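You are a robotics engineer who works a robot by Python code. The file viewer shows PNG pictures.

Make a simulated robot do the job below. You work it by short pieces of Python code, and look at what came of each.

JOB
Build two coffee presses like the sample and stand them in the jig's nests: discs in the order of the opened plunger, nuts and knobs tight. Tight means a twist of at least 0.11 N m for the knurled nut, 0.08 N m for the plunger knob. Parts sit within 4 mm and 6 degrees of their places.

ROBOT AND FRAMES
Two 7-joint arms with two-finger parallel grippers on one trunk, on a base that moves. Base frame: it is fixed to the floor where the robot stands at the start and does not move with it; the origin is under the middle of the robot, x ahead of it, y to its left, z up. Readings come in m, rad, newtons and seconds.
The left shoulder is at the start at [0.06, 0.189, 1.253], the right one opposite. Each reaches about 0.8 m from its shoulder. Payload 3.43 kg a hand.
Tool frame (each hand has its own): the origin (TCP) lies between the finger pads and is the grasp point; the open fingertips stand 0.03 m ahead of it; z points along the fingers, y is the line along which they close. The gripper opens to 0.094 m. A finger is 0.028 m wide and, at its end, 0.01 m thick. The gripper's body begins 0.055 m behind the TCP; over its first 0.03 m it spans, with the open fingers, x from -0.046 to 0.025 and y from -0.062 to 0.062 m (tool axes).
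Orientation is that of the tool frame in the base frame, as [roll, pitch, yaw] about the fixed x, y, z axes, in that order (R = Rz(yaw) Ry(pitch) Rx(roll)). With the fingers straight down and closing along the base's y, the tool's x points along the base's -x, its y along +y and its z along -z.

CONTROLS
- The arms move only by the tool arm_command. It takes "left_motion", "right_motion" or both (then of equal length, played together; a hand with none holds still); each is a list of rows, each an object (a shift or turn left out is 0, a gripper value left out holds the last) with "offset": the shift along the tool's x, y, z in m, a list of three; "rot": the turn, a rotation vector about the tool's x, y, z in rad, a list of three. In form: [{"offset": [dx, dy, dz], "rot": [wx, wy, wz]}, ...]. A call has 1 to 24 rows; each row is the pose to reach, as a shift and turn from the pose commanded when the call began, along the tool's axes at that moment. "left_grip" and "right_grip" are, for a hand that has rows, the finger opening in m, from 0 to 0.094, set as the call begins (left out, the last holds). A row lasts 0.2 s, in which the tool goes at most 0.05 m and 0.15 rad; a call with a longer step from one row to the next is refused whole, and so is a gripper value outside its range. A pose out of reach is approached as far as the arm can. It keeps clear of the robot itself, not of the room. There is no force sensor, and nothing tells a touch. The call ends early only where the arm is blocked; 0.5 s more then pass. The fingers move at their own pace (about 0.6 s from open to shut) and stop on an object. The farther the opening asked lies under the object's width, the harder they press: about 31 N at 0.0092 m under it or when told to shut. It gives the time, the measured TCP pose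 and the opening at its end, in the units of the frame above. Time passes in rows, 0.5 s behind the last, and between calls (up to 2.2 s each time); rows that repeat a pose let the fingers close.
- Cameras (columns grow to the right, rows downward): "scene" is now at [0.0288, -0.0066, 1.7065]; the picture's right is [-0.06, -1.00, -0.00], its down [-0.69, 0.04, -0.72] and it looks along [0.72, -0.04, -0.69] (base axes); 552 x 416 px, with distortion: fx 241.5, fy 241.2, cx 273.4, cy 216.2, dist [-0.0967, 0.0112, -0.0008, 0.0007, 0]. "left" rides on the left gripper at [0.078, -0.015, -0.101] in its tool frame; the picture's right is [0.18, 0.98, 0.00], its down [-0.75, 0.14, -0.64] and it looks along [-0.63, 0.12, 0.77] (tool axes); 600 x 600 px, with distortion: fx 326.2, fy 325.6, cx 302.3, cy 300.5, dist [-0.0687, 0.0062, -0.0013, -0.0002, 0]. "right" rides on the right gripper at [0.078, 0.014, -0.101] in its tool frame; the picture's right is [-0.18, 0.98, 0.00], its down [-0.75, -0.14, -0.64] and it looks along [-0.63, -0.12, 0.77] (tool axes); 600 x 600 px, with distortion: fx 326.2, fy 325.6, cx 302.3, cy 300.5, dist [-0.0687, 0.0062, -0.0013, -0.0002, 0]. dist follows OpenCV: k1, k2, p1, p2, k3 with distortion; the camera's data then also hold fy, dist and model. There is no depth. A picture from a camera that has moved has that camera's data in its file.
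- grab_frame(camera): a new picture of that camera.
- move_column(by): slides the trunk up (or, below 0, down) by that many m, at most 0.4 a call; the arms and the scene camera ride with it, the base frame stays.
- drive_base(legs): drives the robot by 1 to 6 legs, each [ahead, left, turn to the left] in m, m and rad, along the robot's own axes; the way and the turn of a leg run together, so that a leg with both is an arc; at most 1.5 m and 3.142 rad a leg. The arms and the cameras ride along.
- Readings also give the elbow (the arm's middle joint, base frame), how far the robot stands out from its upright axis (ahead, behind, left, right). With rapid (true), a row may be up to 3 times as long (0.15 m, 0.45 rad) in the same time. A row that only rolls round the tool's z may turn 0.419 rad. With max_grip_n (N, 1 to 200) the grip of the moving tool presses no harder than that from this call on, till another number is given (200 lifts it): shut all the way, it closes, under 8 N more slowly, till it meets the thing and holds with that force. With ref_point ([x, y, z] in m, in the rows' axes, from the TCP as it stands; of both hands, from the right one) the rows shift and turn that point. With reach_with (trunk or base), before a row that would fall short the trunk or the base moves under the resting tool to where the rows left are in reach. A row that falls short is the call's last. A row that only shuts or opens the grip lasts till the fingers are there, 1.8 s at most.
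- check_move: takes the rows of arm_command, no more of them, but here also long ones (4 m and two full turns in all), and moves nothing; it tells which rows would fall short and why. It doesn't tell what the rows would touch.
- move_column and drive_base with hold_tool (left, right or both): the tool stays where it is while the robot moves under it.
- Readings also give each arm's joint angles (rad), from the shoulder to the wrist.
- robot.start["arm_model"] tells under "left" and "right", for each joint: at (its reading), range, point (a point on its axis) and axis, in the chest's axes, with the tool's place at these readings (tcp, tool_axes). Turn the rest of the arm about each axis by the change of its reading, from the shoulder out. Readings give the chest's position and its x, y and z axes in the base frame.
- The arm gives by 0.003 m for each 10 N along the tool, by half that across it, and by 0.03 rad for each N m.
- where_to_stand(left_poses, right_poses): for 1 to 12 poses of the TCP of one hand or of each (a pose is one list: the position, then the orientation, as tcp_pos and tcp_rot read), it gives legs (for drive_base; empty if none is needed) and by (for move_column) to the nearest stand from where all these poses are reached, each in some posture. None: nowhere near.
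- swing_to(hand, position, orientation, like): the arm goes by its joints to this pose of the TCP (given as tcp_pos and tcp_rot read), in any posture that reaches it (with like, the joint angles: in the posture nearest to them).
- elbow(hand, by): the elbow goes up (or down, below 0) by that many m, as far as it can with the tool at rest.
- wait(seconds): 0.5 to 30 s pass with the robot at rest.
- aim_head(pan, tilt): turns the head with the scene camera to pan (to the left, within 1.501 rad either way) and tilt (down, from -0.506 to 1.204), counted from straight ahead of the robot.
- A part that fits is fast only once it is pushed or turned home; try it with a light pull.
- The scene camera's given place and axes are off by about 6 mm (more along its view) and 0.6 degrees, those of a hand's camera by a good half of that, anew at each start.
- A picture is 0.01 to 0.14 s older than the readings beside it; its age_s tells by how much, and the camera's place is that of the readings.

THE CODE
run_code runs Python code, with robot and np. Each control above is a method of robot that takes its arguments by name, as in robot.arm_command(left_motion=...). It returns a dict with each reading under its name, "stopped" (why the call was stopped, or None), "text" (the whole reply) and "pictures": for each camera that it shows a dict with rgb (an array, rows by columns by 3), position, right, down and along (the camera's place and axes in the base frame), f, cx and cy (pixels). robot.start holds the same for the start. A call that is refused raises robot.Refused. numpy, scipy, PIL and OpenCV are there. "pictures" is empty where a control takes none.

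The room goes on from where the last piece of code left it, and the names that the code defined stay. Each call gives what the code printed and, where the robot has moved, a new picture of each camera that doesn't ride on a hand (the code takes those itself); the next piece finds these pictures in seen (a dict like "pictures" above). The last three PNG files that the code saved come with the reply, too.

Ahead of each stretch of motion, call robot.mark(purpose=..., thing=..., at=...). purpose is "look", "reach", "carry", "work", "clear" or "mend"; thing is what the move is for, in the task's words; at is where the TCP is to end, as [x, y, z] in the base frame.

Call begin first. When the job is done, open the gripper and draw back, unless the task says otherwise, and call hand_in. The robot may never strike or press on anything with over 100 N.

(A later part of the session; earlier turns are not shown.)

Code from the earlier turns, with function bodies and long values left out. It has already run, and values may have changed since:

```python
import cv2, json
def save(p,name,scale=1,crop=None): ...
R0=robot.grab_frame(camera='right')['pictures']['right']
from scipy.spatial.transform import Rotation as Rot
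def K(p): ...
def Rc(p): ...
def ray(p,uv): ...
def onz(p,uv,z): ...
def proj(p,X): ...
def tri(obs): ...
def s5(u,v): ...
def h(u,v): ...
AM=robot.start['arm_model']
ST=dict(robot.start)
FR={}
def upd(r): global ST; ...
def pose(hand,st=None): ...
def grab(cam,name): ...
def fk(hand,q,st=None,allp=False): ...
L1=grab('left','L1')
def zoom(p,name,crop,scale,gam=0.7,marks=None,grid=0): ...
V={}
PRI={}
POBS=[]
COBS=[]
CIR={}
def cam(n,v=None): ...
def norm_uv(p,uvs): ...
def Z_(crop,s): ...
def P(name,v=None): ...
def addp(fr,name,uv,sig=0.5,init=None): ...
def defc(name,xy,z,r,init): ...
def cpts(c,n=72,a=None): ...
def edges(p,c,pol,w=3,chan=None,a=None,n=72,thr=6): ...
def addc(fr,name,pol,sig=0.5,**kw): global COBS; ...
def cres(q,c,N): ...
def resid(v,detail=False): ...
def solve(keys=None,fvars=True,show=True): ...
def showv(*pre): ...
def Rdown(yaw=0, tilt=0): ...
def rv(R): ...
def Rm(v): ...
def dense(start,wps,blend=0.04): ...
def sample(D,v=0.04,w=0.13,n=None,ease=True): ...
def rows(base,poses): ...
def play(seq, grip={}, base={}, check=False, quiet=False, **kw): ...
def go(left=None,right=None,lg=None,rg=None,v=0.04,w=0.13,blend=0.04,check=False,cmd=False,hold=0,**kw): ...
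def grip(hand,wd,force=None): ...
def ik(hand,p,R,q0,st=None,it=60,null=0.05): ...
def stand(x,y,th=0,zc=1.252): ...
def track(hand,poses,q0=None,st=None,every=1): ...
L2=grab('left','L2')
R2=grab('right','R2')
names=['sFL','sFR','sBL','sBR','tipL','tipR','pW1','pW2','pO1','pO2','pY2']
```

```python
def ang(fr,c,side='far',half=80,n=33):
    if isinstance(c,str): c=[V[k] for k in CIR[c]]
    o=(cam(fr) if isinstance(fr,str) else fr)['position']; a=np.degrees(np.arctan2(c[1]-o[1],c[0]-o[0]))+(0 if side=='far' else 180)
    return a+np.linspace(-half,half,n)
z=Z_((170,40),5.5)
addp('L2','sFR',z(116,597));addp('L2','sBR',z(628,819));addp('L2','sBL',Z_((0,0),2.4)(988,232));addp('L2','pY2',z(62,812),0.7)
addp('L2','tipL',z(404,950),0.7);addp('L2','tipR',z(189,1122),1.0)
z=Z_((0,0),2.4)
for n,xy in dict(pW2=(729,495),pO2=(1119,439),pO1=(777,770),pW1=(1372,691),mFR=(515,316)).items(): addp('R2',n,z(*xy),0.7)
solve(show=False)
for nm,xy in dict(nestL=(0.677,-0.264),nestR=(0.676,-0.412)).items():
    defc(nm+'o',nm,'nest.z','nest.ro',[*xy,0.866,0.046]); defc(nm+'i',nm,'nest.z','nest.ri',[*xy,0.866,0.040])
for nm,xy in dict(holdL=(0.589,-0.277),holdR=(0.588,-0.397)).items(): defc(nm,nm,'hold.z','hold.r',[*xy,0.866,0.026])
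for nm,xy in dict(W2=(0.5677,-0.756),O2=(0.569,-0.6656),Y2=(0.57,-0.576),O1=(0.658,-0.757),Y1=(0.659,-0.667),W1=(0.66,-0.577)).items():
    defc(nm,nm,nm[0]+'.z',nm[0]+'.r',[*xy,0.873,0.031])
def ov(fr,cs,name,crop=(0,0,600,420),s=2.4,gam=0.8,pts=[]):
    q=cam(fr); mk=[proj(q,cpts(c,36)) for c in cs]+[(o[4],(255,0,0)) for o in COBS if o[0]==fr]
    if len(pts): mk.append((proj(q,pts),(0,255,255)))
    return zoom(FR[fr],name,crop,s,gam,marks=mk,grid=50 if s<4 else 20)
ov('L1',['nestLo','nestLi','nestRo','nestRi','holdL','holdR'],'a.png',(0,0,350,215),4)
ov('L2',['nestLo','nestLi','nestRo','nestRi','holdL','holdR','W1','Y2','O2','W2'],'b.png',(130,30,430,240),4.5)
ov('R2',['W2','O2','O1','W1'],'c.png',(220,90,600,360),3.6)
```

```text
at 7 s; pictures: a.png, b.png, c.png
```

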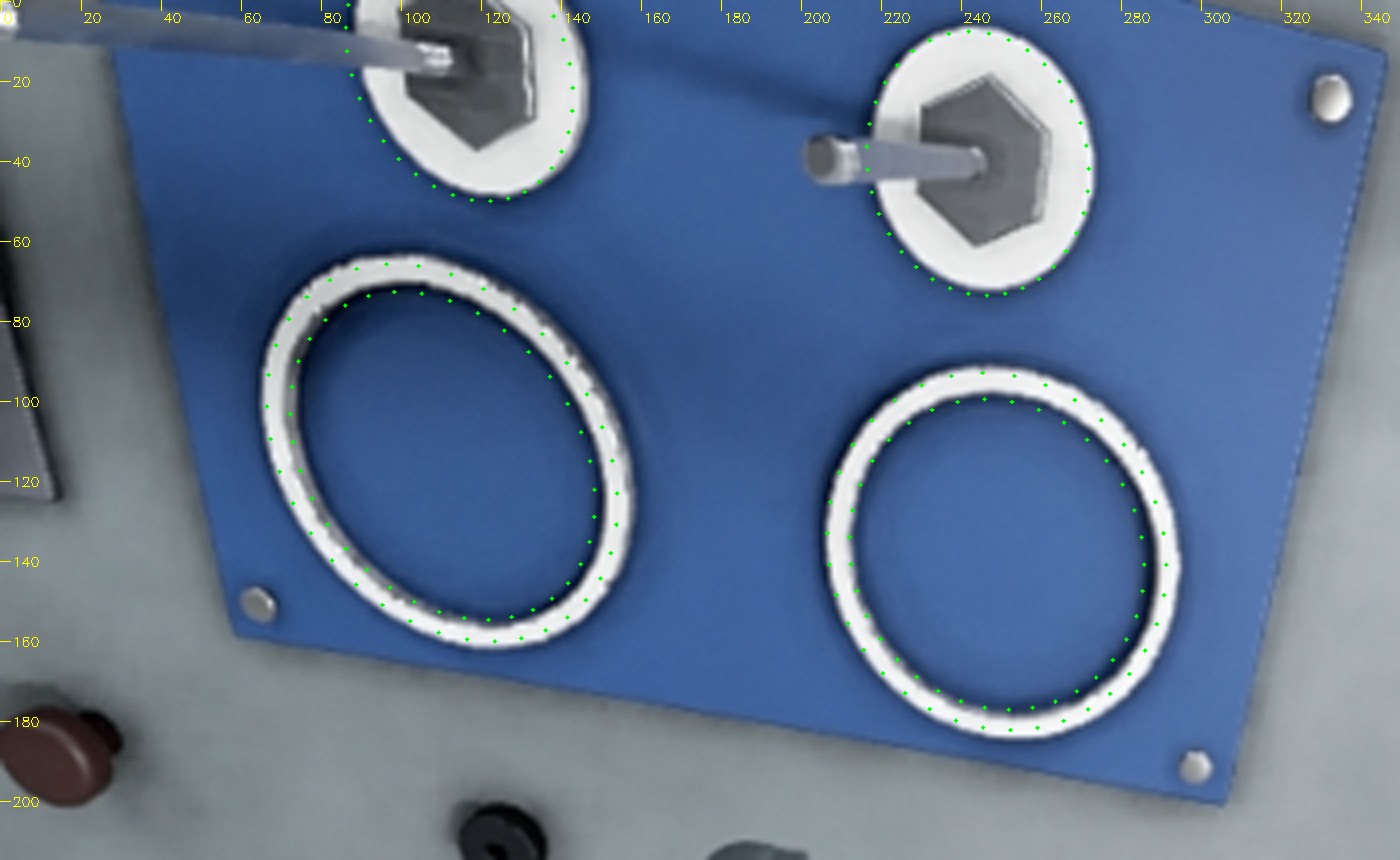

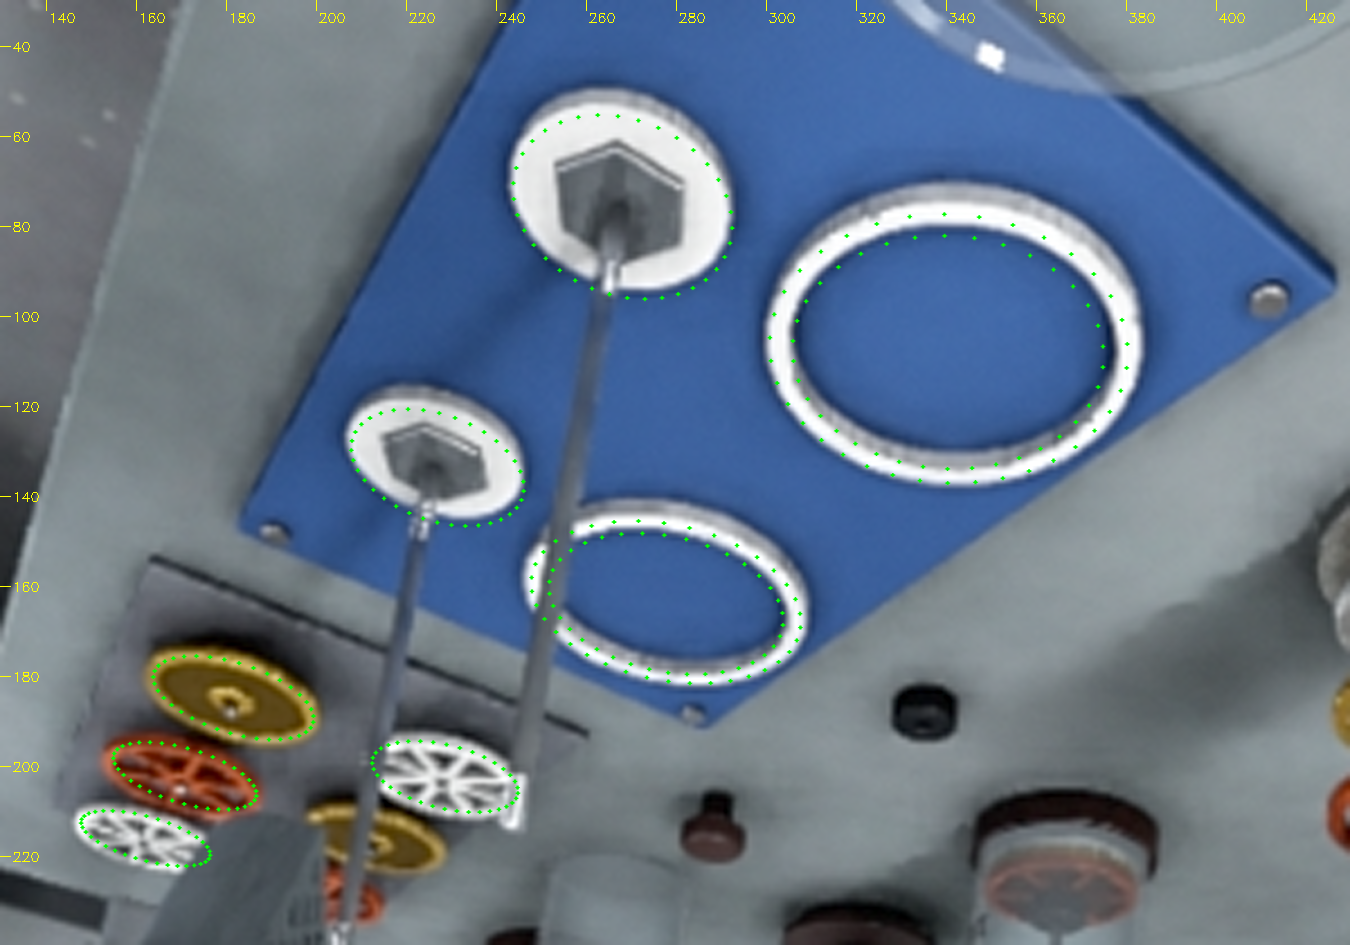

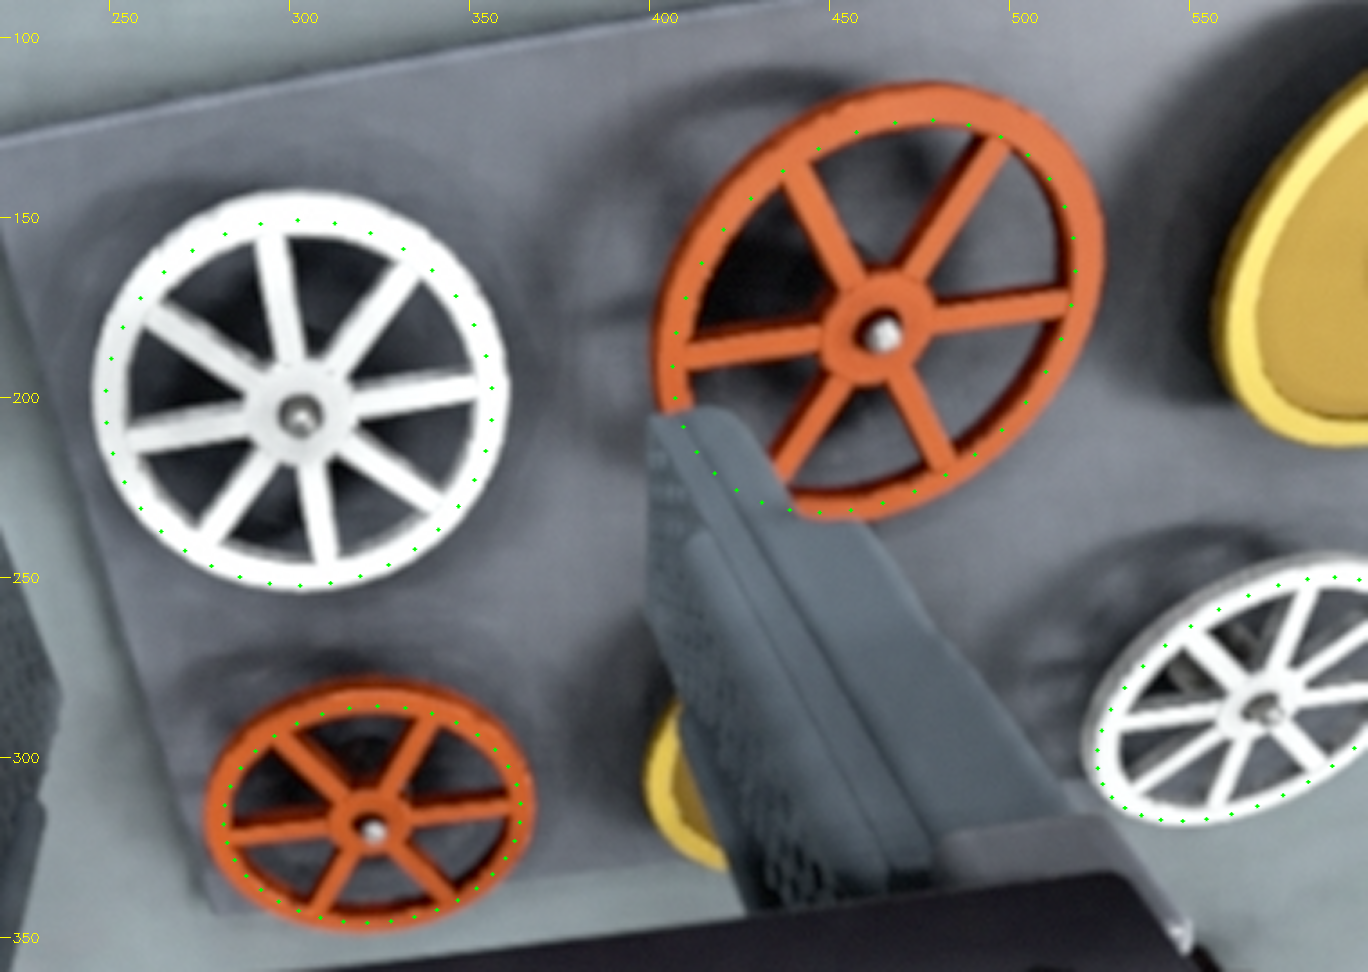

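```python
V['W.r']=0.033;V['O.r']=0.034;V['Y.r']=0.034;V['nest.ro']=0.047;V['nest.ri']=0.0415;V['nest.z']=0.864;V['hold.z']=0.864
for k in'WOY':V[k+'.z']=0.872
for nm in['W1','W2','O1','O2','Y1','Y2']: defc(nm+'b',nm,nm[0]+'.zb',nm[0]+'.r',[0,0,0.868,0])
for nm in['nestL','nestR']: defc(nm+'b',nm,'plate.z','nest.ro',[0,0,0.858,0])
for nm in['holdL','holdR']: defc(nm+'b',nm,'plate.z','hold.r',[0,0,0.858,0])
RB=[1,0,-1]
def cyl(fr,top,bot,pol=-1,chan=None,w=3,half=85,**kw):
    addc(fr,top,pol,a=ang(fr,top,'far',half),chan=chan,w=w,**kw)
    if bot: addc(fr,bot,pol,a=ang(fr,bot,'near',half),chan=chan,w=w,**kw)
def obs1(w):
    for fr in['L1','L2']:
        for nm in['nestL','nestR']:
            cyl(fr,nm+'o',nm+'b',w=w,chan=[1,0,0]); addc(fr,nm+'i',1,a=ang(fr,nm+'i','near'),w=w,chan=[1,0,0])
        for nm in['holdL','holdR']: cyl(fr,nm,nm+'b',w=w,chan=[1,0,0])
    for fr,L in dict(R1=['W2','W1','O1','O2','Y2'],R2=['W2','W1','O1','O2'],L2=['Y2']).items():
        for nm in L: cyl(fr,nm,nm+'b',chan=None if nm[0]=='W' else RB,w=w)
for w in(3,2,1.5):
    obs1(w); solve(show=(w==1.5))
showv('nest','hold','plate','W','O','Y','tip','sF','sB','pW','pO','pY')
print([d for d in resid(V,True)])
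```

```text
cost 89.82453303415947
scene [-0.0045 -0.0002 -0.0041  0.0004 -0.0042 -0.0068] [0.0038 0.0041 0.0032 0.0043 0.0037 0.003 ]
left [-0.0005 -0.0013 -0.0016  0.0043  0.0036 -0.001 ] [0.0012 0.0019 0.0012 0.0016 0.002  0.0014]
right [-0.0009  0.0014  0.0016 -0.0017  0.0034 -0.006 ] [0.0019 0.0017 0.0016 0.0019 0.0021 0.0021]
sFL.x=0.5602(0.9)  sFL.y=-0.1985(1.2)  sFL.z=0.8609(2.0)  sBL.x=0.7251(1.1)  sBL.y=-0.2006(1.3)  sBL.z=0.8609(2.0)  sBR.x=0.7229(1.2)  sBR.y=-0.4757(1.5)  sBR.z=0.8599(2.0)  tipL.x=0.5879(0.8)  tipL.y=-0.2772(1.3)  tipL.z=1.0246(1.9)  pW2.x=0.5668(1.7)  pW2.y=-0.7554(1.8)  pW2.z=0.8761(3.7)  pO2.x=0.5681(1.6)  pO2.y=-0.6652(2.0)  pO2.z=0.8777(3.3)  pY2.x=0.5689(1.2)  pY2.y=-0.5754(1.7)  pY2.z=0.8769(1.9)  pO1.x=0.6570(2.1)  pO1.y=-0.7566(1.8)  pO1.z=0.8772(2.8)  pW1.x=0.6587(1.6)  pW1.y=-0.5771(1.9)  pW1.z=0.8766(2.4)  sFR.x=0.5574(1.2)  sFR.y=-0.4738(1.8)  sFR.z=0.8603(2.1)  tipR.x=0.5856(1.5)  tipR.y=-0.3956(2.3)  tipR.z=1.0258(2.3)  nestL.x=0.6774(0.8)  nestL.y=-0.2628(1.2)  nest.z=0.8655(1.9)  nest.ro=0.0475(0.2)  nest.ri=0.0425(0.2)  nestR.x=0.6757(0.9)  nestR.y=-0.4122(1.4)  holdL.x=0.5876(0.8)  holdL.y=-0.2767(1.2)  hold.z=0.8639(1.9)  hold.r=0.0257(0.1)  holdR.x=0.5862(0.9)  holdR.y=-0.3962(1.4)  W2.x=0.5675(1.2)  W2.y=-0.7556(1.7)  W.z=0.8727(2.1)  W.r=0.0332(0.1)  O2.x=0.5688(1.2)  O2.y=-0.6647(1.7)  O.z=0.8731(2.1)  O.r=0.0342(0.2)  Y2.x=0.5692(1.1)  Y2.y=-0.5761(1.6)  Y.z=0.8744(1.8)  Y.r=0.0330(0.2)  O1.x=0.6582(1.4)  O1.y=-0.7575(1.7)  Y1.x=0.6590(100.0)  Y1.y=-0.6670(100.0)  W1.x=0.6602(1.3)  W1.y=-0.5759(1.8)  W.zb=0.8687(2.1)  O.zb=0.8687(2.1)  Y.zb=0.8706(1.8)  plate.z=0.8593(1.9)  
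[('L1', 'sFL', array([-0.06, -0.16])), ('L1', 'sBL', array([0.08, 0.08])), ('L1', 'sBR', array([-0.11,  0.12])), ('L1', 'tipL', array([0.03, 0.02])), ('R1', 'sBR', array([-0.06, -0.18])), ('R1', 'pW2', array([0.3 , 0.15])), ('R1', 'pO2', array([ 0.03, -0.13])), ('R1', 'pY2', array([-0.3 , -0.44])), ('R1', 'pO1', array([-0.06,  0.02])), ('R1', 'pW1', array([-0.27,  0.4 ])), ('R1', 'mFR', array([0.29, 1.09])), ('R1', 'mFL', array([ 0., -0.])), ('R1', 'mBR', array([ 0., -0.])), ('S1', 'sFL', array([0.08, 0.16])), ('S1', 'sFR', array([-0.34,  0.35])), ('S1', 'sBL', array([0.41, 0.27])), ('S1', 'sBR', array([-0.72,  0.33])), ('S1', 'pW2', array([-0.14, -0.01])), ('S1', 'pO2', array([-0.07, -0.07])), ('S1', 'pY2', array([ 0.13, -0.24])), ('S1', 'pO1', array([-0.35, -0.04])), ('S1', 'pW1', array([ 0.15, -0.17])), ('S1', 'tipL', array([0.19, 0.22])), ('S1', 'tipR', array([-0.27,  0.1 ])), ('S0', 'sFR', array([-0.38,  0.17])), ('S0', 'sFL', array([0.16, 0.16])), ('S0', 'sBL', array([-0.12,  0.01])), ('S0', 'tipL', array([ 0.17, -0.65])), ('S0', 'tipR', array([ 0.42, -0.68])), ('S0', 'pY2', array([ 0.15, -0.12])), ('S0', 'pW1', array([ 0.04, -0.02])), ('S0', 'pO1', array([0.31, 0.21])), ('R0', 'sFR', array([-0.06, -0.3 ])), ('L0', 'sFL', array([0.11, 0.27])), ('L0', 'sBL', array([0.06, 0.06])), ('R0', 'pY2', array([0.27, 0.48])), ('L2', 'sFR', array([0.15, 0.35])), ('L2', 'sBR', array([ 0.01, -0.01])), ('L2', 'sBL', array([-0.11, -0.  ])), ('L2', 'pY2', array([-0.17, -0.4 ])), ('L2', 'tipL', array([-0.11, -0.07])), ('L2', 'tipR', array([-0.09, -0.38])), ('R2', 'pW2', array([-0.2 , -0.09])), ('R2', 'pO2', array([-0.03,  0.06])), ('R2', 'pO1', array([0.02, 0.02])), ('R2', 'pW1', array([ 0.2 , -0.28])), ('R2', 'mFR', array([-0.16, -0.62])), ('L1', 'nestLo', 33, 0.03, 0.07), ('L1', 'nestLb',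 33, 0.07, 0.25), ('L1', 'nestLi', 33, 0.01, 0.1), ('L1', 'nestRo', 33, -0.04, 0.13), ('L1', 'nestRb', 25, -0.42, 0.6), ('L1', 'nestRi', 33, 0.06, 0.17), ('L1', 'holdL', 30, 0.06, 0.05), ('L1', 'holdLb', 33, 0.16, 0.15), ('L1', 'holdR', 18, -0.12, 0.15), ('L1', 'holdRb', 21, -0.24, 0.4), ('L2', 'nestLo', 33, 0.08, 0.07), ('L2', 'nestLb', 30, 0.02, 0.17), ('L2', 'nestLi', 33, -0.08, 0.08), ('L2', 'nestRo', 33, 0.03, 0.09), ('L2', 'nestRb', 26, -0.0, 0.22), ('L2', 'nestRi', 30, 0.01, 0.07), ('L2', 'holdL', 32, 0.1, 0.1), ('L2', 'holdLb', 31, -0.25, 0.12), ('L2', 'holdR', 33, 0.06, 0.1), ('L2', 'holdRb', 28, -0.12, 0.18), ('R1', 'W2', 33, 0.07, 0.07), ('R1', 'W2b', 33, 0.11, 0.15), ('R1', 'W1', 33, -0.17, 0.2), ('R1', 'W1b', 32, -0.55, 0.69), ('R1', 'O1', 33, 0.01, 0.07), ('R1', 'O1b', 33, 0.02, 0.11), ('R1', 'O2', 33, -0.05, 0.1), ('R1', 'O2b', 33, 0.05, 0.14), ('R1', 'Y2', 33, -0.06, 0.14), ('R1', 'Y2b', 33, -0.01, 0.25), ('R2', 'W2', 33, -0.06, 0.09), ('R2', 'W2b', 33, 0.07, 0.24), ('R2', 'W1', 18, 0.08, 0.19), ('R2', 'W1b', 27, 0.15, 0.19), ('R2', 'O1', 33, 0.05, 0.12), ('R2', 'O1b', 32, 0.0, 0.27), ('R2', 'O2', 27, -0.07, 0.15), ('R2', 'O2b', 29, -0.03, 0.44), ('L2', 'Y2', 33, 0.11, 0.2), ('L2', 'Y2b', 33, 0.11, 0.14)]
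at 7 s; pictures: none, as the robot has not moved
```

```python
def tool2w(fr,pts):
    p,R=pose(FR[fr]['cam'],FR[fr]['st']); return p+np.array(pts)@R.T
def fing(fr):
    w=FR[fr]['st'][FR[fr]['cam']+'_gripper_width']
    pts=[]
    for s in(-1,1):
        for x in np.linspace(-.014,.014,5): pts.append([x,s*w/2,.03])
        for zz in np.linspace(-.03,.02,6): pts+= [[.014,s*w/2,zz],[-.014,s*w/2,zz]]
        pts.append([.014,s*(w/2+.01),.03])
    return tool2w(fr,pts)
ov('R2',[],'a.png',(140,190,490,380),4,pts=fing('R2'))
ov('L1',[],'b.png',(120,190,490,380),4,pts=fing('L1'))
for fr in['R0','R1','R2','L0','L1','L2']:
    p,R=pose(FR[fr]['cam'],FR[fr]['st']); print(fr,R.T@(FR[fr]['position']-p),rv(R.T@Rc(FR[fr])))
```

```text
R0 [ 0.0763  0.014  -0.1015] [-0.5059 -0.6101  1.6772]
R1 [ 0.0781  0.0138 -0.101 ] [-0.5065 -0.6093  1.6765]
R2 [ 0.0772  0.0135 -0.0994] [-0.506  -0.608   1.6779]
L0 [ 0.0796 -0.016  -0.0998] [-0.5819 -0.4842  1.3255]
L1 [ 0.0772 -0.0143 -0.0999] [-0.5816 -0.4811  1.3265]
L2 [ 0.078  -0.0147 -0.1007] [-0.5786 -0.483   1.3258]
at 7 s; pictures: a.png, b.png
```

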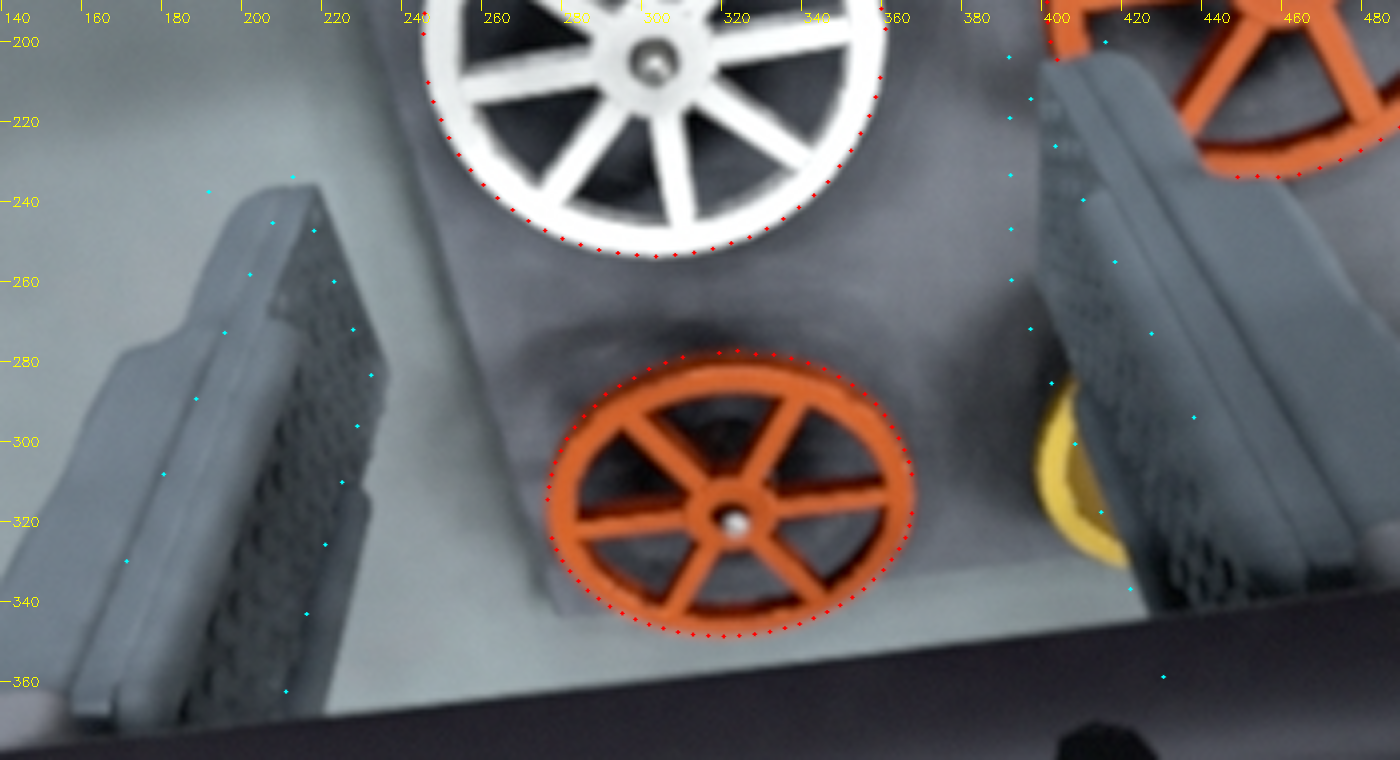

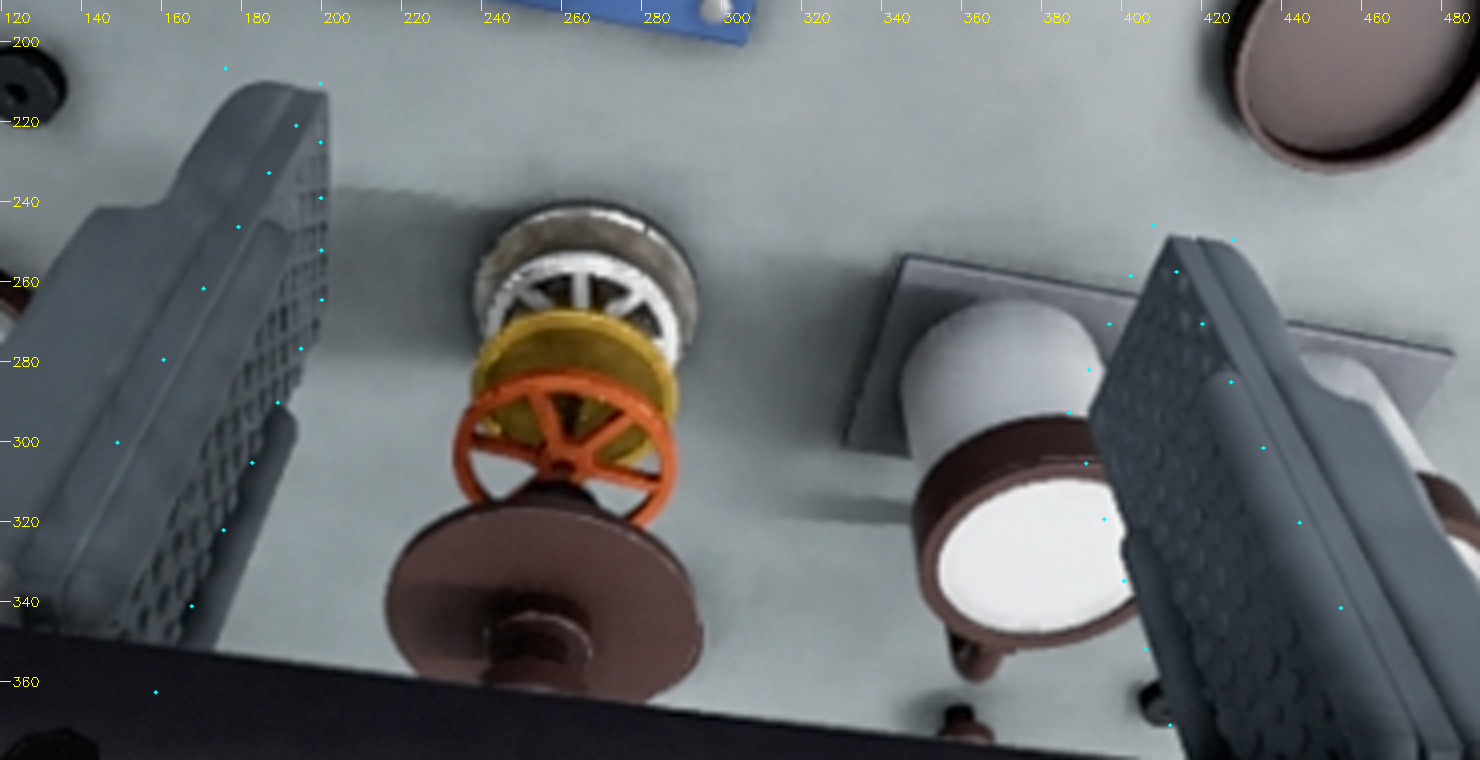

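```python
for i in range(3):
    r=robot.grab_frame(camera='right'); print(list(r.keys()),r['text'],r['pictures']['right']['position'],r['pictures']['right']['along'])
print(R2['position'],R2['along'],pose('right'))
r=robot.check_move(right_motion=[dict(offset=[0,0,0.001])]); print(r.keys(), r['text'])
```

```text
['stopped', 'text', 'taken', 'pictures'] taken [ 0.4885 -0.7411  1.0522] [ 0.6319 -0.1176 -0.7661]
['stopped', 'text', 'taken', 'pictures'] taken [ 0.4885 -0.7411  1.0522] [ 0.6319 -0.1176 -0.7661]
['stopped', 'text', 'taken', 'pictures'] taken [ 0.4885 -0.7411  1.0522] [ 0.6319 -0.1176 -0.7661]
[ 0.4885 -0.7411  1.0522] [ 0.6319 -0.1176 -0.7661] (array([ 0.5659, -0.7546,  0.9529]), array([[-1.    ,  0.0016,  0.002 ],
       [ 0.0016,  1.    ,  0.0016],
       [-0.002 ,  0.0016, -1.    ]]))
dict_keys(['stopped', 'text', 'every row is in reach', 'pictures']) every row is in reach
at 7 s; pictures: scene
```

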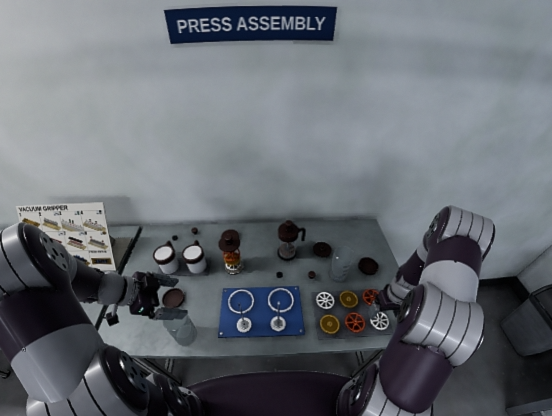

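```python
def mount(sgn):
    al=np.array([-0.078,-0.0145*sgn,0.0953]); al/=np.linalg.norm(al)
    rt=np.cross([0,0,-1.],al); rt/=np.linalg.norm(rt); dn=np.cross(al,rt)
    return np.array([0.078,0.0145*sgn,-0.101]),np.array([rt,dn,al]).T
MT={'right':mount(1),'left':mount(-1)}
print(rv(MT['right'][1]),rv(MT['left'][1]))
def tpose(p):
    if isinstance(p,str): p=FR[p]
    t,Rm_=MT[p['cam']]; R=Rc(p)@Rm_.T; return np.array(p['position'])-R@t,R
for fr in['R0','R1','R2','L0','L1','L2']:
    a=tpose(fr); hd=FR[fr]['cam']; b=pose(hd,FR[fr]['st']); c=fk(hd,FR[fr]['st'][hd+'_joint angles'],FR[fr]['st'])
    print(fr,a[0],'read-cam',(b[0]-a[0])*1e3,np.round(rv(b[1]@a[1].T)*1e3,1),'fk-cam',(c[0]-a[0])*1e3,np.round(rv(c[1]@a[1].T)*1e3,1))
FOBS=[]
for k,m_,s in[('f.a',0.014,0.001),('f.d',0,0.001),('f.z',0.03,0.0005)]: V[k]=m_;PRI[k]=(m_,s)
def addf(fr,sx,sy,uv,sig=1.0): FOBS.append((FR[fr]['cam'],FR[fr]['st'][FR[fr]['cam']+'_gripper_width'],sx,sy,norm_uv(FR[fr],[uv])[0],sig))
def tcam(hand,v=None):
    # corrected camera in the tool frame
    v=v or V; t,R=MT[hand]; d=np.array([v[hand+str(i)] for i in range(6)]); R2=R@cv2.Rodrigues(d[3:])[0]
    q={k:R0[k] for k in('f','fy','cx','cy','dist')}; q['position']=t+R@d[:3]; q['right'],q['down'],q['along']=R2.T; q['_R']=R2; return q
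_resid0=resid
def resid(v,detail=False):
    o=_resid0(v,detail); ex=[]
    for hand,w,sx,sy,N,sig in FOBS:
        q=tcam(hand,v); c=(np.array([sx*v['f.a'],sy*(w/2+v['f.d']),v['f.z']])-q['position'])@q['_R']; e=(c[:2]/c[2]-N[:2])*q['f']
        ex.append((hand,sx,sy,np.round(e,1)) if detail else e/sig)
    return o+ex if detail else np.concatenate([o]+ex)
z=Z_((140,190),4)
for sx,sy,xy,sg in[(1,-1,(317,184),.7),(-1,-1,(387,365),1.5),(1,1,(1040,59),.7),(-1,1,(1038,285),2)]: addf('R2',sx,sy,z(*xy),sg)
z=Z_((120,190),4)
for sx,sy,xy,sg in[(1,-1,(328,91),.7),(-1,-1,(327,315),2),(1,1,(1172,236),.7),(-1,1,(1091,412),1.5)]: addf('L1',sx,sy,z(*xy),sg)
solve(); showv('f.','nest','hold','plate','W','O','Y','tip'); print(resid(V,True)[-8:])
```

```text
[-0.5039 -0.6062  1.6757] [-0.5776 -0.4801  1.3271]
R0 [ 0.3232 -0.4344  1.1177] read-cam [-2.0011  0.7428 -0.728 ] [0.6 3.5 2.5] fk-cam [-1.9364  1.9259  0.5489] [0.4 0.9 3.1]
R1 [ 0.5431 -0.7965  1.116 ] read-cam [-0.1865  0.8623 -0.2359] [0.  3.5 1.5] fk-cam [-2.2458  1.0559  1.1667] [-0.7  0.3  1.9]
R2 [ 0.5669 -0.7557  0.9515] read-cam [-0.9796  1.0679  1.3959] [-0.9  2.3  2.4] fk-cam [-2.4279  0.8202  1.9525] [-1.8 -0.2  0.3]
L0 [0.4387 0.151  1.1457] read-cam [1.0415 1.3882 0.7691] [-0.4  5.6 -0.5] fk-cam [-1.0855  2.0566  1.0534] [-2.1  2.   0. ]
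L1 [ 0.6605 -0.21    1.145 ] read-cam [-1.1296 -0.4941  0.797 ] [-2.1  3.1 -0.5] fk-cam [-2.6498  0.5963  0.9154] [-2.4  2.1 -0.4]
L2 [ 0.5593 -0.1082  1.1305] read-cam [ 0.1284  0.3554 -0.0834] [3.  0.2 0.5] fk-cam [-2.428  -0.1251  0.8179] [0.5 0.2 0.3]
cost 99.06323404664313
scene [-0.0035 -0.001  -0.0052 -0.0008 -0.0032 -0.0075] [0.0037 0.0039 0.003  0.0042 0.0037 0.0029]
left [-0.002  -0.0017 -0.001   0.0051  0.0037 -0.0004] [0.0003 0.0005 0.0008 0.0014 0.0015 0.0012]
right [-0.0046  0.0016  0.0018 -0.0006  0.0039 -0.0059] [0.0004 0.0005 0.001  0.0017 0.002  0.0017]
tipL.x=0.5878(0.5)  tipL.y=-0.2788(0.5)  tipL.z=1.0237(0.9)  tipR.x=0.5853(1.3)  tipR.y=-0.3977(2.1)  tipR.z=1.0249(1.6)  nestL.x=0.6773(0.5)  nestL.y=-0.2644(0.5)  nest.z=0.8643(0.8)  nest.ro=0.0476(0.2)  nest.ri=0.0425(0.2)  nestR.x=0.6755(0.5)  nestR.y=-0.4139(0.8)  holdL.x=0.5874(0.4)  holdL.y=-0.2783(0.5)  hold.z=0.8627(0.8)  hold.r=0.0258(0.1)  holdR.x=0.5859(0.5)  holdR.y=-0.3980(0.8)  W2.x=0.5669(0.7)  W2.y=-0.7592(0.4)  W.z=0.8724(1.3)  W.r=0.0332(0.1)  O2.x=0.5682(0.7)  O2.y=-0.6682(0.5)  O.z=0.8728(1.3)  O.r=0.0342(0.1)  Y2.x=0.5689(0.6)  Y2.y=-0.5787(0.6)  Y.z=0.8728(0.8)  Y.r=0.0332(0.2)  O1.x=0.6575(0.9)  O1.y=-0.7610(0.5)  Y1.x=0.6590(100.0)  Y1.y=-0.6670(100.0)  W1.x=0.6595(0.9)  W1.y=-0.5794(0.8)  W.zb=0.8685(1.3)  O.zb=0.8685(1.3)  Y.zb=0.8691(0.8)  plate.z=0.8580(0.8)  f.a=0.0138(0.2)  f.d=0.0010(0.3)  f.z=0.0301(0.5)  
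[('right', 1, -1, array([-0.5, -0.9])), ('right', -1, -1, array([0.3, 2.1])), ('right', 1, 1, array([0.1, 0.9])), ('right', -1, 1, array([ 0.2, -1.6])), ('left', 1, -1, array([0.1, 0.3])), ('left', -1, -1, array([ 0.5, -2.9])), ('left', 1, 1, array([-0.3, -0.2])), ('left', -1, 1, array([-0.9,  1.5]))]
at 7 s; pictures: none, as the robot has not moved
```

```python
_old=dict(MT)
def mount(sgn):
    al=np.array([-0.078,-0.0145*sgn,0.0957]); al/=np.linalg.norm(al)
    rt=np.cross([0,0,-1.],al); rt/=np.linalg.norm(rt); dn=np.cross(al,rt)
    return np.array([0.078,0.0145*sgn,-0.101]),np.array([rt,dn,al]).T
MT={'right':mount(1),'left':mount(-1)}
solve(show=False); showv('W2','W.','tip','right')
rpose=lambda hand:(np.array(ST[hand+'_tcp_pos'],float),Rot.from_euler('xyz',ST[hand+'_tcp_rot']).as_matrix())
LAST={}
def pose(hand,st=None):
    if st is not None: return np.array(st[hand+'_tcp_pos'],float),Rot.from_euler('xyz',st[hand+'_tcp_rot']).as_matrix()
    if hand not in LAST or LAST[hand]['st']['time']!=ST['time']:
        p=dict(robot.grab_frame(camera=hand)['pictures'][hand]); p['cam']=hand; p['st']=dict(ST); LAST[hand]=p
    return tpose(LAST[hand])
go(right=[([V['W2.x'],V['W2.y'],0.894],Rdown())],v=0.03)
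print(rpose('right')[0])
R3=grab('right','R3')
ov('R3',['W2','O2'],'a.png',(120,100,560,400),3,pts=fing('R3'))
```

```text
right0=-0.0047(0.4)  right1=0.0019(0.5)  right2=0.0017(1.0)  right3=-0.0005(1.7)  right4=0.0040(2.0)  right5=-0.0060(1.7)  tipL.x=0.5879(0.5)  tipL.y=-0.2788(0.5)  tipL.z=1.0240(0.9)  tipR.x=0.5854(1.3)  tipR.y=-0.3977(2.1)  tipR.z=1.0252(1.6)  W2.x=0.5671(0.7)  W2.y=-0.7592(0.4)  W.z=0.8727(1.3)  W.r=0.0332(0.1)  W.zb=0.8687(1.3)  
right t=7.7 p [ 0.5669 -0.7597  0.8937] err mm [-0.1 -0.5 -0.3] rot mrad [-4. -1.  6.] w 0.0783 q [0.625, 0.848, 0.478, 1.677, -0.031, 0.138, -0.602]
["right joints allow a turn about the tool's z of: [3.491, -2.443]"]
[ 0.5653 -0.7575  0.8965]
at 8 s; pictures: scene, a.png
```

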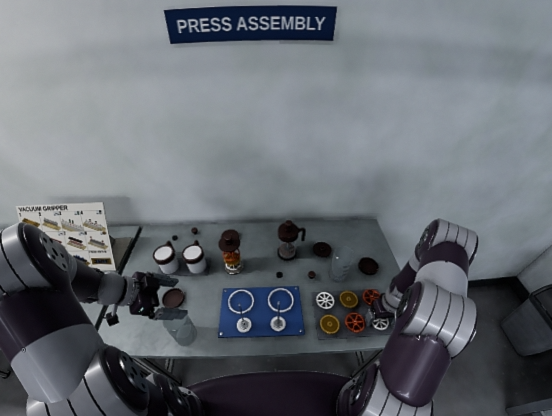

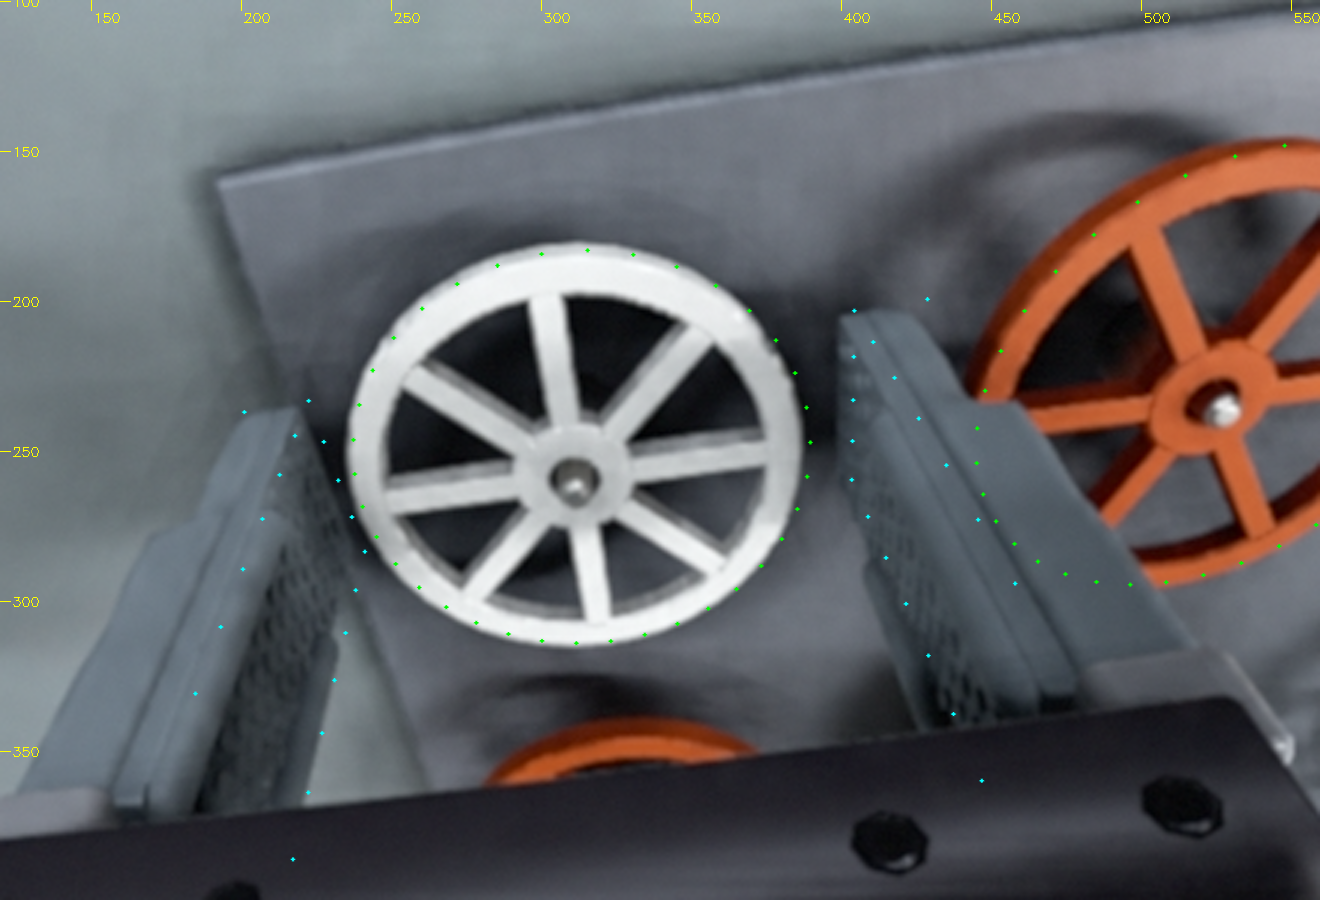

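```python
grip('right',0.0,force=15)
print(rpose('right')[0],rv(rpose('right')[1]@Rdown().T),pose('right')[0],rv(pose('right')[1]@Rdown().T),fk('right',ST['right_joint angles'])[0])
print(rpose('left')[0],pose('left')[0],tpose('L2')[0])
R4=grab('right','R4')
ov('R4',['W2','O2'],'a.png',(120,100,560,400),3,pts=fing('R4'))
```

```text
right grip -> 0.065 p [ 0.5676 -0.7577  0.8936] None
[ 0.5656 -0.757   0.8968] [-0.0016  0.007   0.0056] [ 0.5676 -0.7577  0.8936] [-0.0044  0.001   0.0053] [ 0.5641 -0.7572  0.8964]
[ 0.5597 -0.1079  1.1303] [ 0.5596 -0.1083  1.1306] [ 0.5593 -0.1082  1.1307]
at 9 s; pictures: scene, a.png
```

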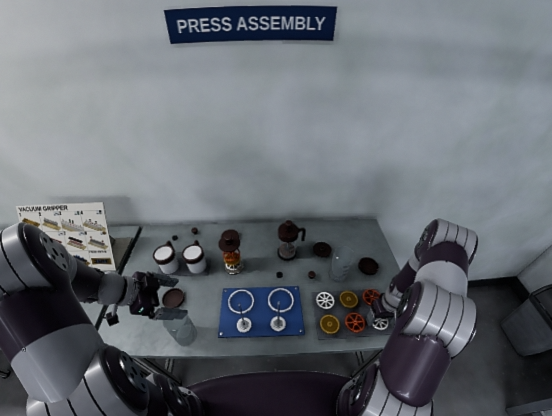

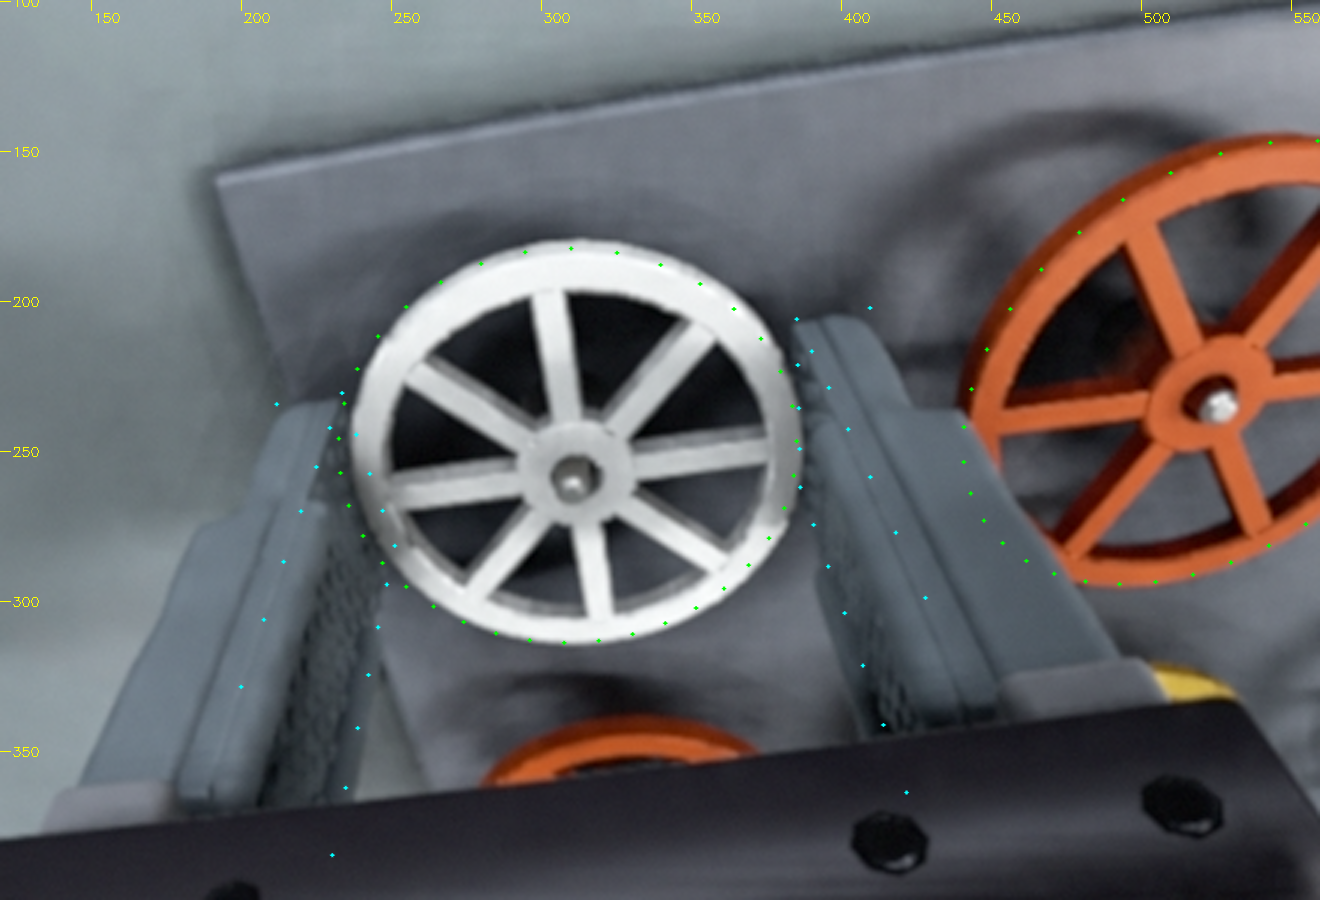

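```python
R5=grab('right','R5'); print(tpose('R5')[0],tpose('R4')[0],R5['age_s'],R4['age_s'],R3['age_s'])
ov('R5',['W2','O2'],'a.png',(120,100,560,400),3)
z=Z_((120,100),3)
addp('R3','mFR',z(218,183),0.7);addp('R3','pO2',z(1221,409),0.7);addp('R4','mFR',z(217,181),0.7);addp('R4','pO2',z(1217,405),0.7)
for fr in['R3','R4']:
    for i in range(6): V[fr+'_f%d'%i]=0.;PRI[fr+'_f%d'%i]=(0,0.003)
for w in(4,2):
    cyl('R3','W2','W2b',w=w);cyl('R3','O2','O2b',chan=RB,w=w);cyl('R4','O2','O2b',chan=RB,w=w)
    solve(show=False)
def true_tool(fr):
    q=cam(fr); t=tcam(FR[fr]['cam']); R=q['_R']@t['_R'].T; return q['position']-R@t['position'],R
for fr in['R0','R1','R2','R3','R4']:
    a=true_tool(fr); b=pose('right',FR[fr]['st']); c=tpose(fr)
    print(fr,a[0],'read',(b[0]-a[0])*1e3,np.round(rv(b[1]@a[1].T)*1e3,1),'cam',(c[0]-a[0])*1e3,np.round(rv(c[1]@a[1].T)*1e3,1))
```

```text
[ 0.5676 -0.7577  0.8936] [ 0.5676 -0.7577  0.8936] 0.044 0.044 0.042
R0 [ 0.3234 -0.4343  1.1178] read [-2.1828  0.5709 -0.8193] [0.6 5.3 2.1] cam [ 0.0222 -0.2103  0.0726] [-0.4 -0.2 -0.4]
R1 [ 0.5434 -0.7966  1.1162] read [-0.4941  0.9898 -0.4066] [0.6 5.7 1.3] cam [-0.1034  0.0884 -0.0074] [ 0.2  0.3 -0.3]
R2 [ 0.567  -0.7557  0.9516] read [-1.0855  1.0849  1.2701] [-0.5  4.3  2.6] cam [ 0.0975 -0.0223  0.0385] [-0.  -0.   0.2]
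R3 [ 0.5667 -0.7587  0.8936] read [-1.4323  1.2358  2.9133] [0.4 3.5 2.7] cam [ 0.2076 -0.9914  0.111 ] [ 1.5 -1.1  0.6]
R4 [ 0.5672 -0.7581  0.8939] read [-1.6063  1.1025  2.8834] [4.3 4.8 1.1] cam [ 0.3677  0.3716 -0.3322] [ 1.6 -1.2  0.8]
at 9 s; pictures: a.png
```

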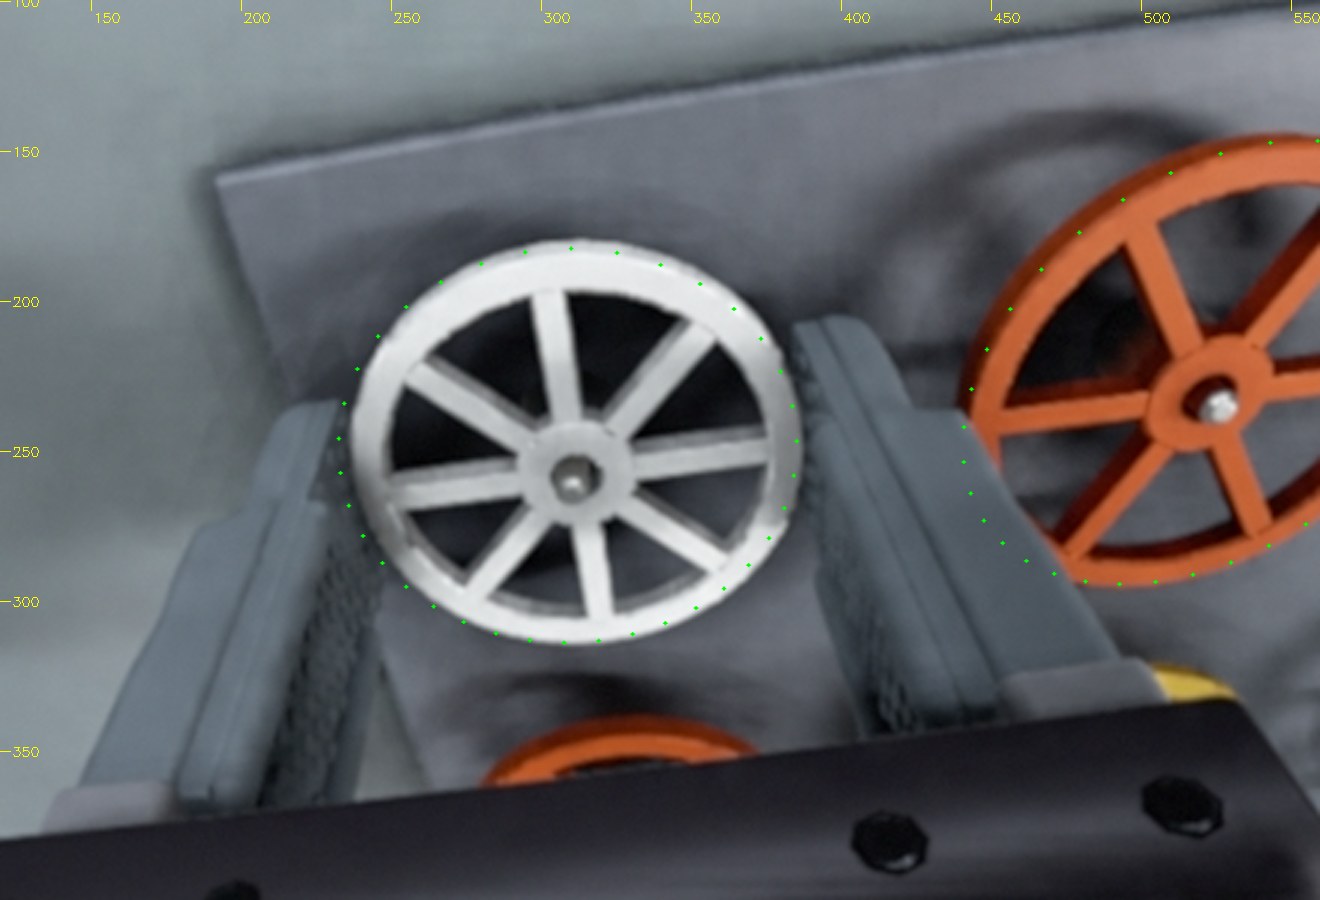

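```python
def fprior(fr):
    for i in range(6):
        k=fr+'_f%d'%i; V.setdefault(k,0.); PRI[k]=(0,0.0007 if i<3 else 0.0012)
for fr in set(o[0] for o in POBS+COBS): fprior(fr)
robot.mark(purpose='carry',thing='white disc',at=[0.5857,-0.398,1.062])
p0=pose('right')[0]
go(right=[(p0+[0,0,0.05],Rdown()),([0.58,-0.53,1.072],Rdown()),([0.5857,-0.398,1.062],Rdown())],blend=[0.03,0.06])
R6=grab('right','R6');L3=grab('left','L3')
ov('R6',['nestRo','nestLo','holdL','holdR'],'a.png',(100,0,600,380),2.8,pts=[P('tipR'),P('tipL')])
ov('L3',[],'b.png',(130,170,330,320),6,pts=[P('tipR'),P('tipL')])
```

```text
right t=12.3 p [ 0.5832 -0.4019  1.0647] err mm [-2.5 -3.9  2.7] rot mrad [ 2. -0. -5.] w 0.065 q [-0.457, 0.365, 0.365, 1.957, 0.012, 0.456, 0.447]
["right joints allow a turn about the tool's z of: [2.443, -3.316]"]
at 12 s; pictures: scene, a.png, b.png
```

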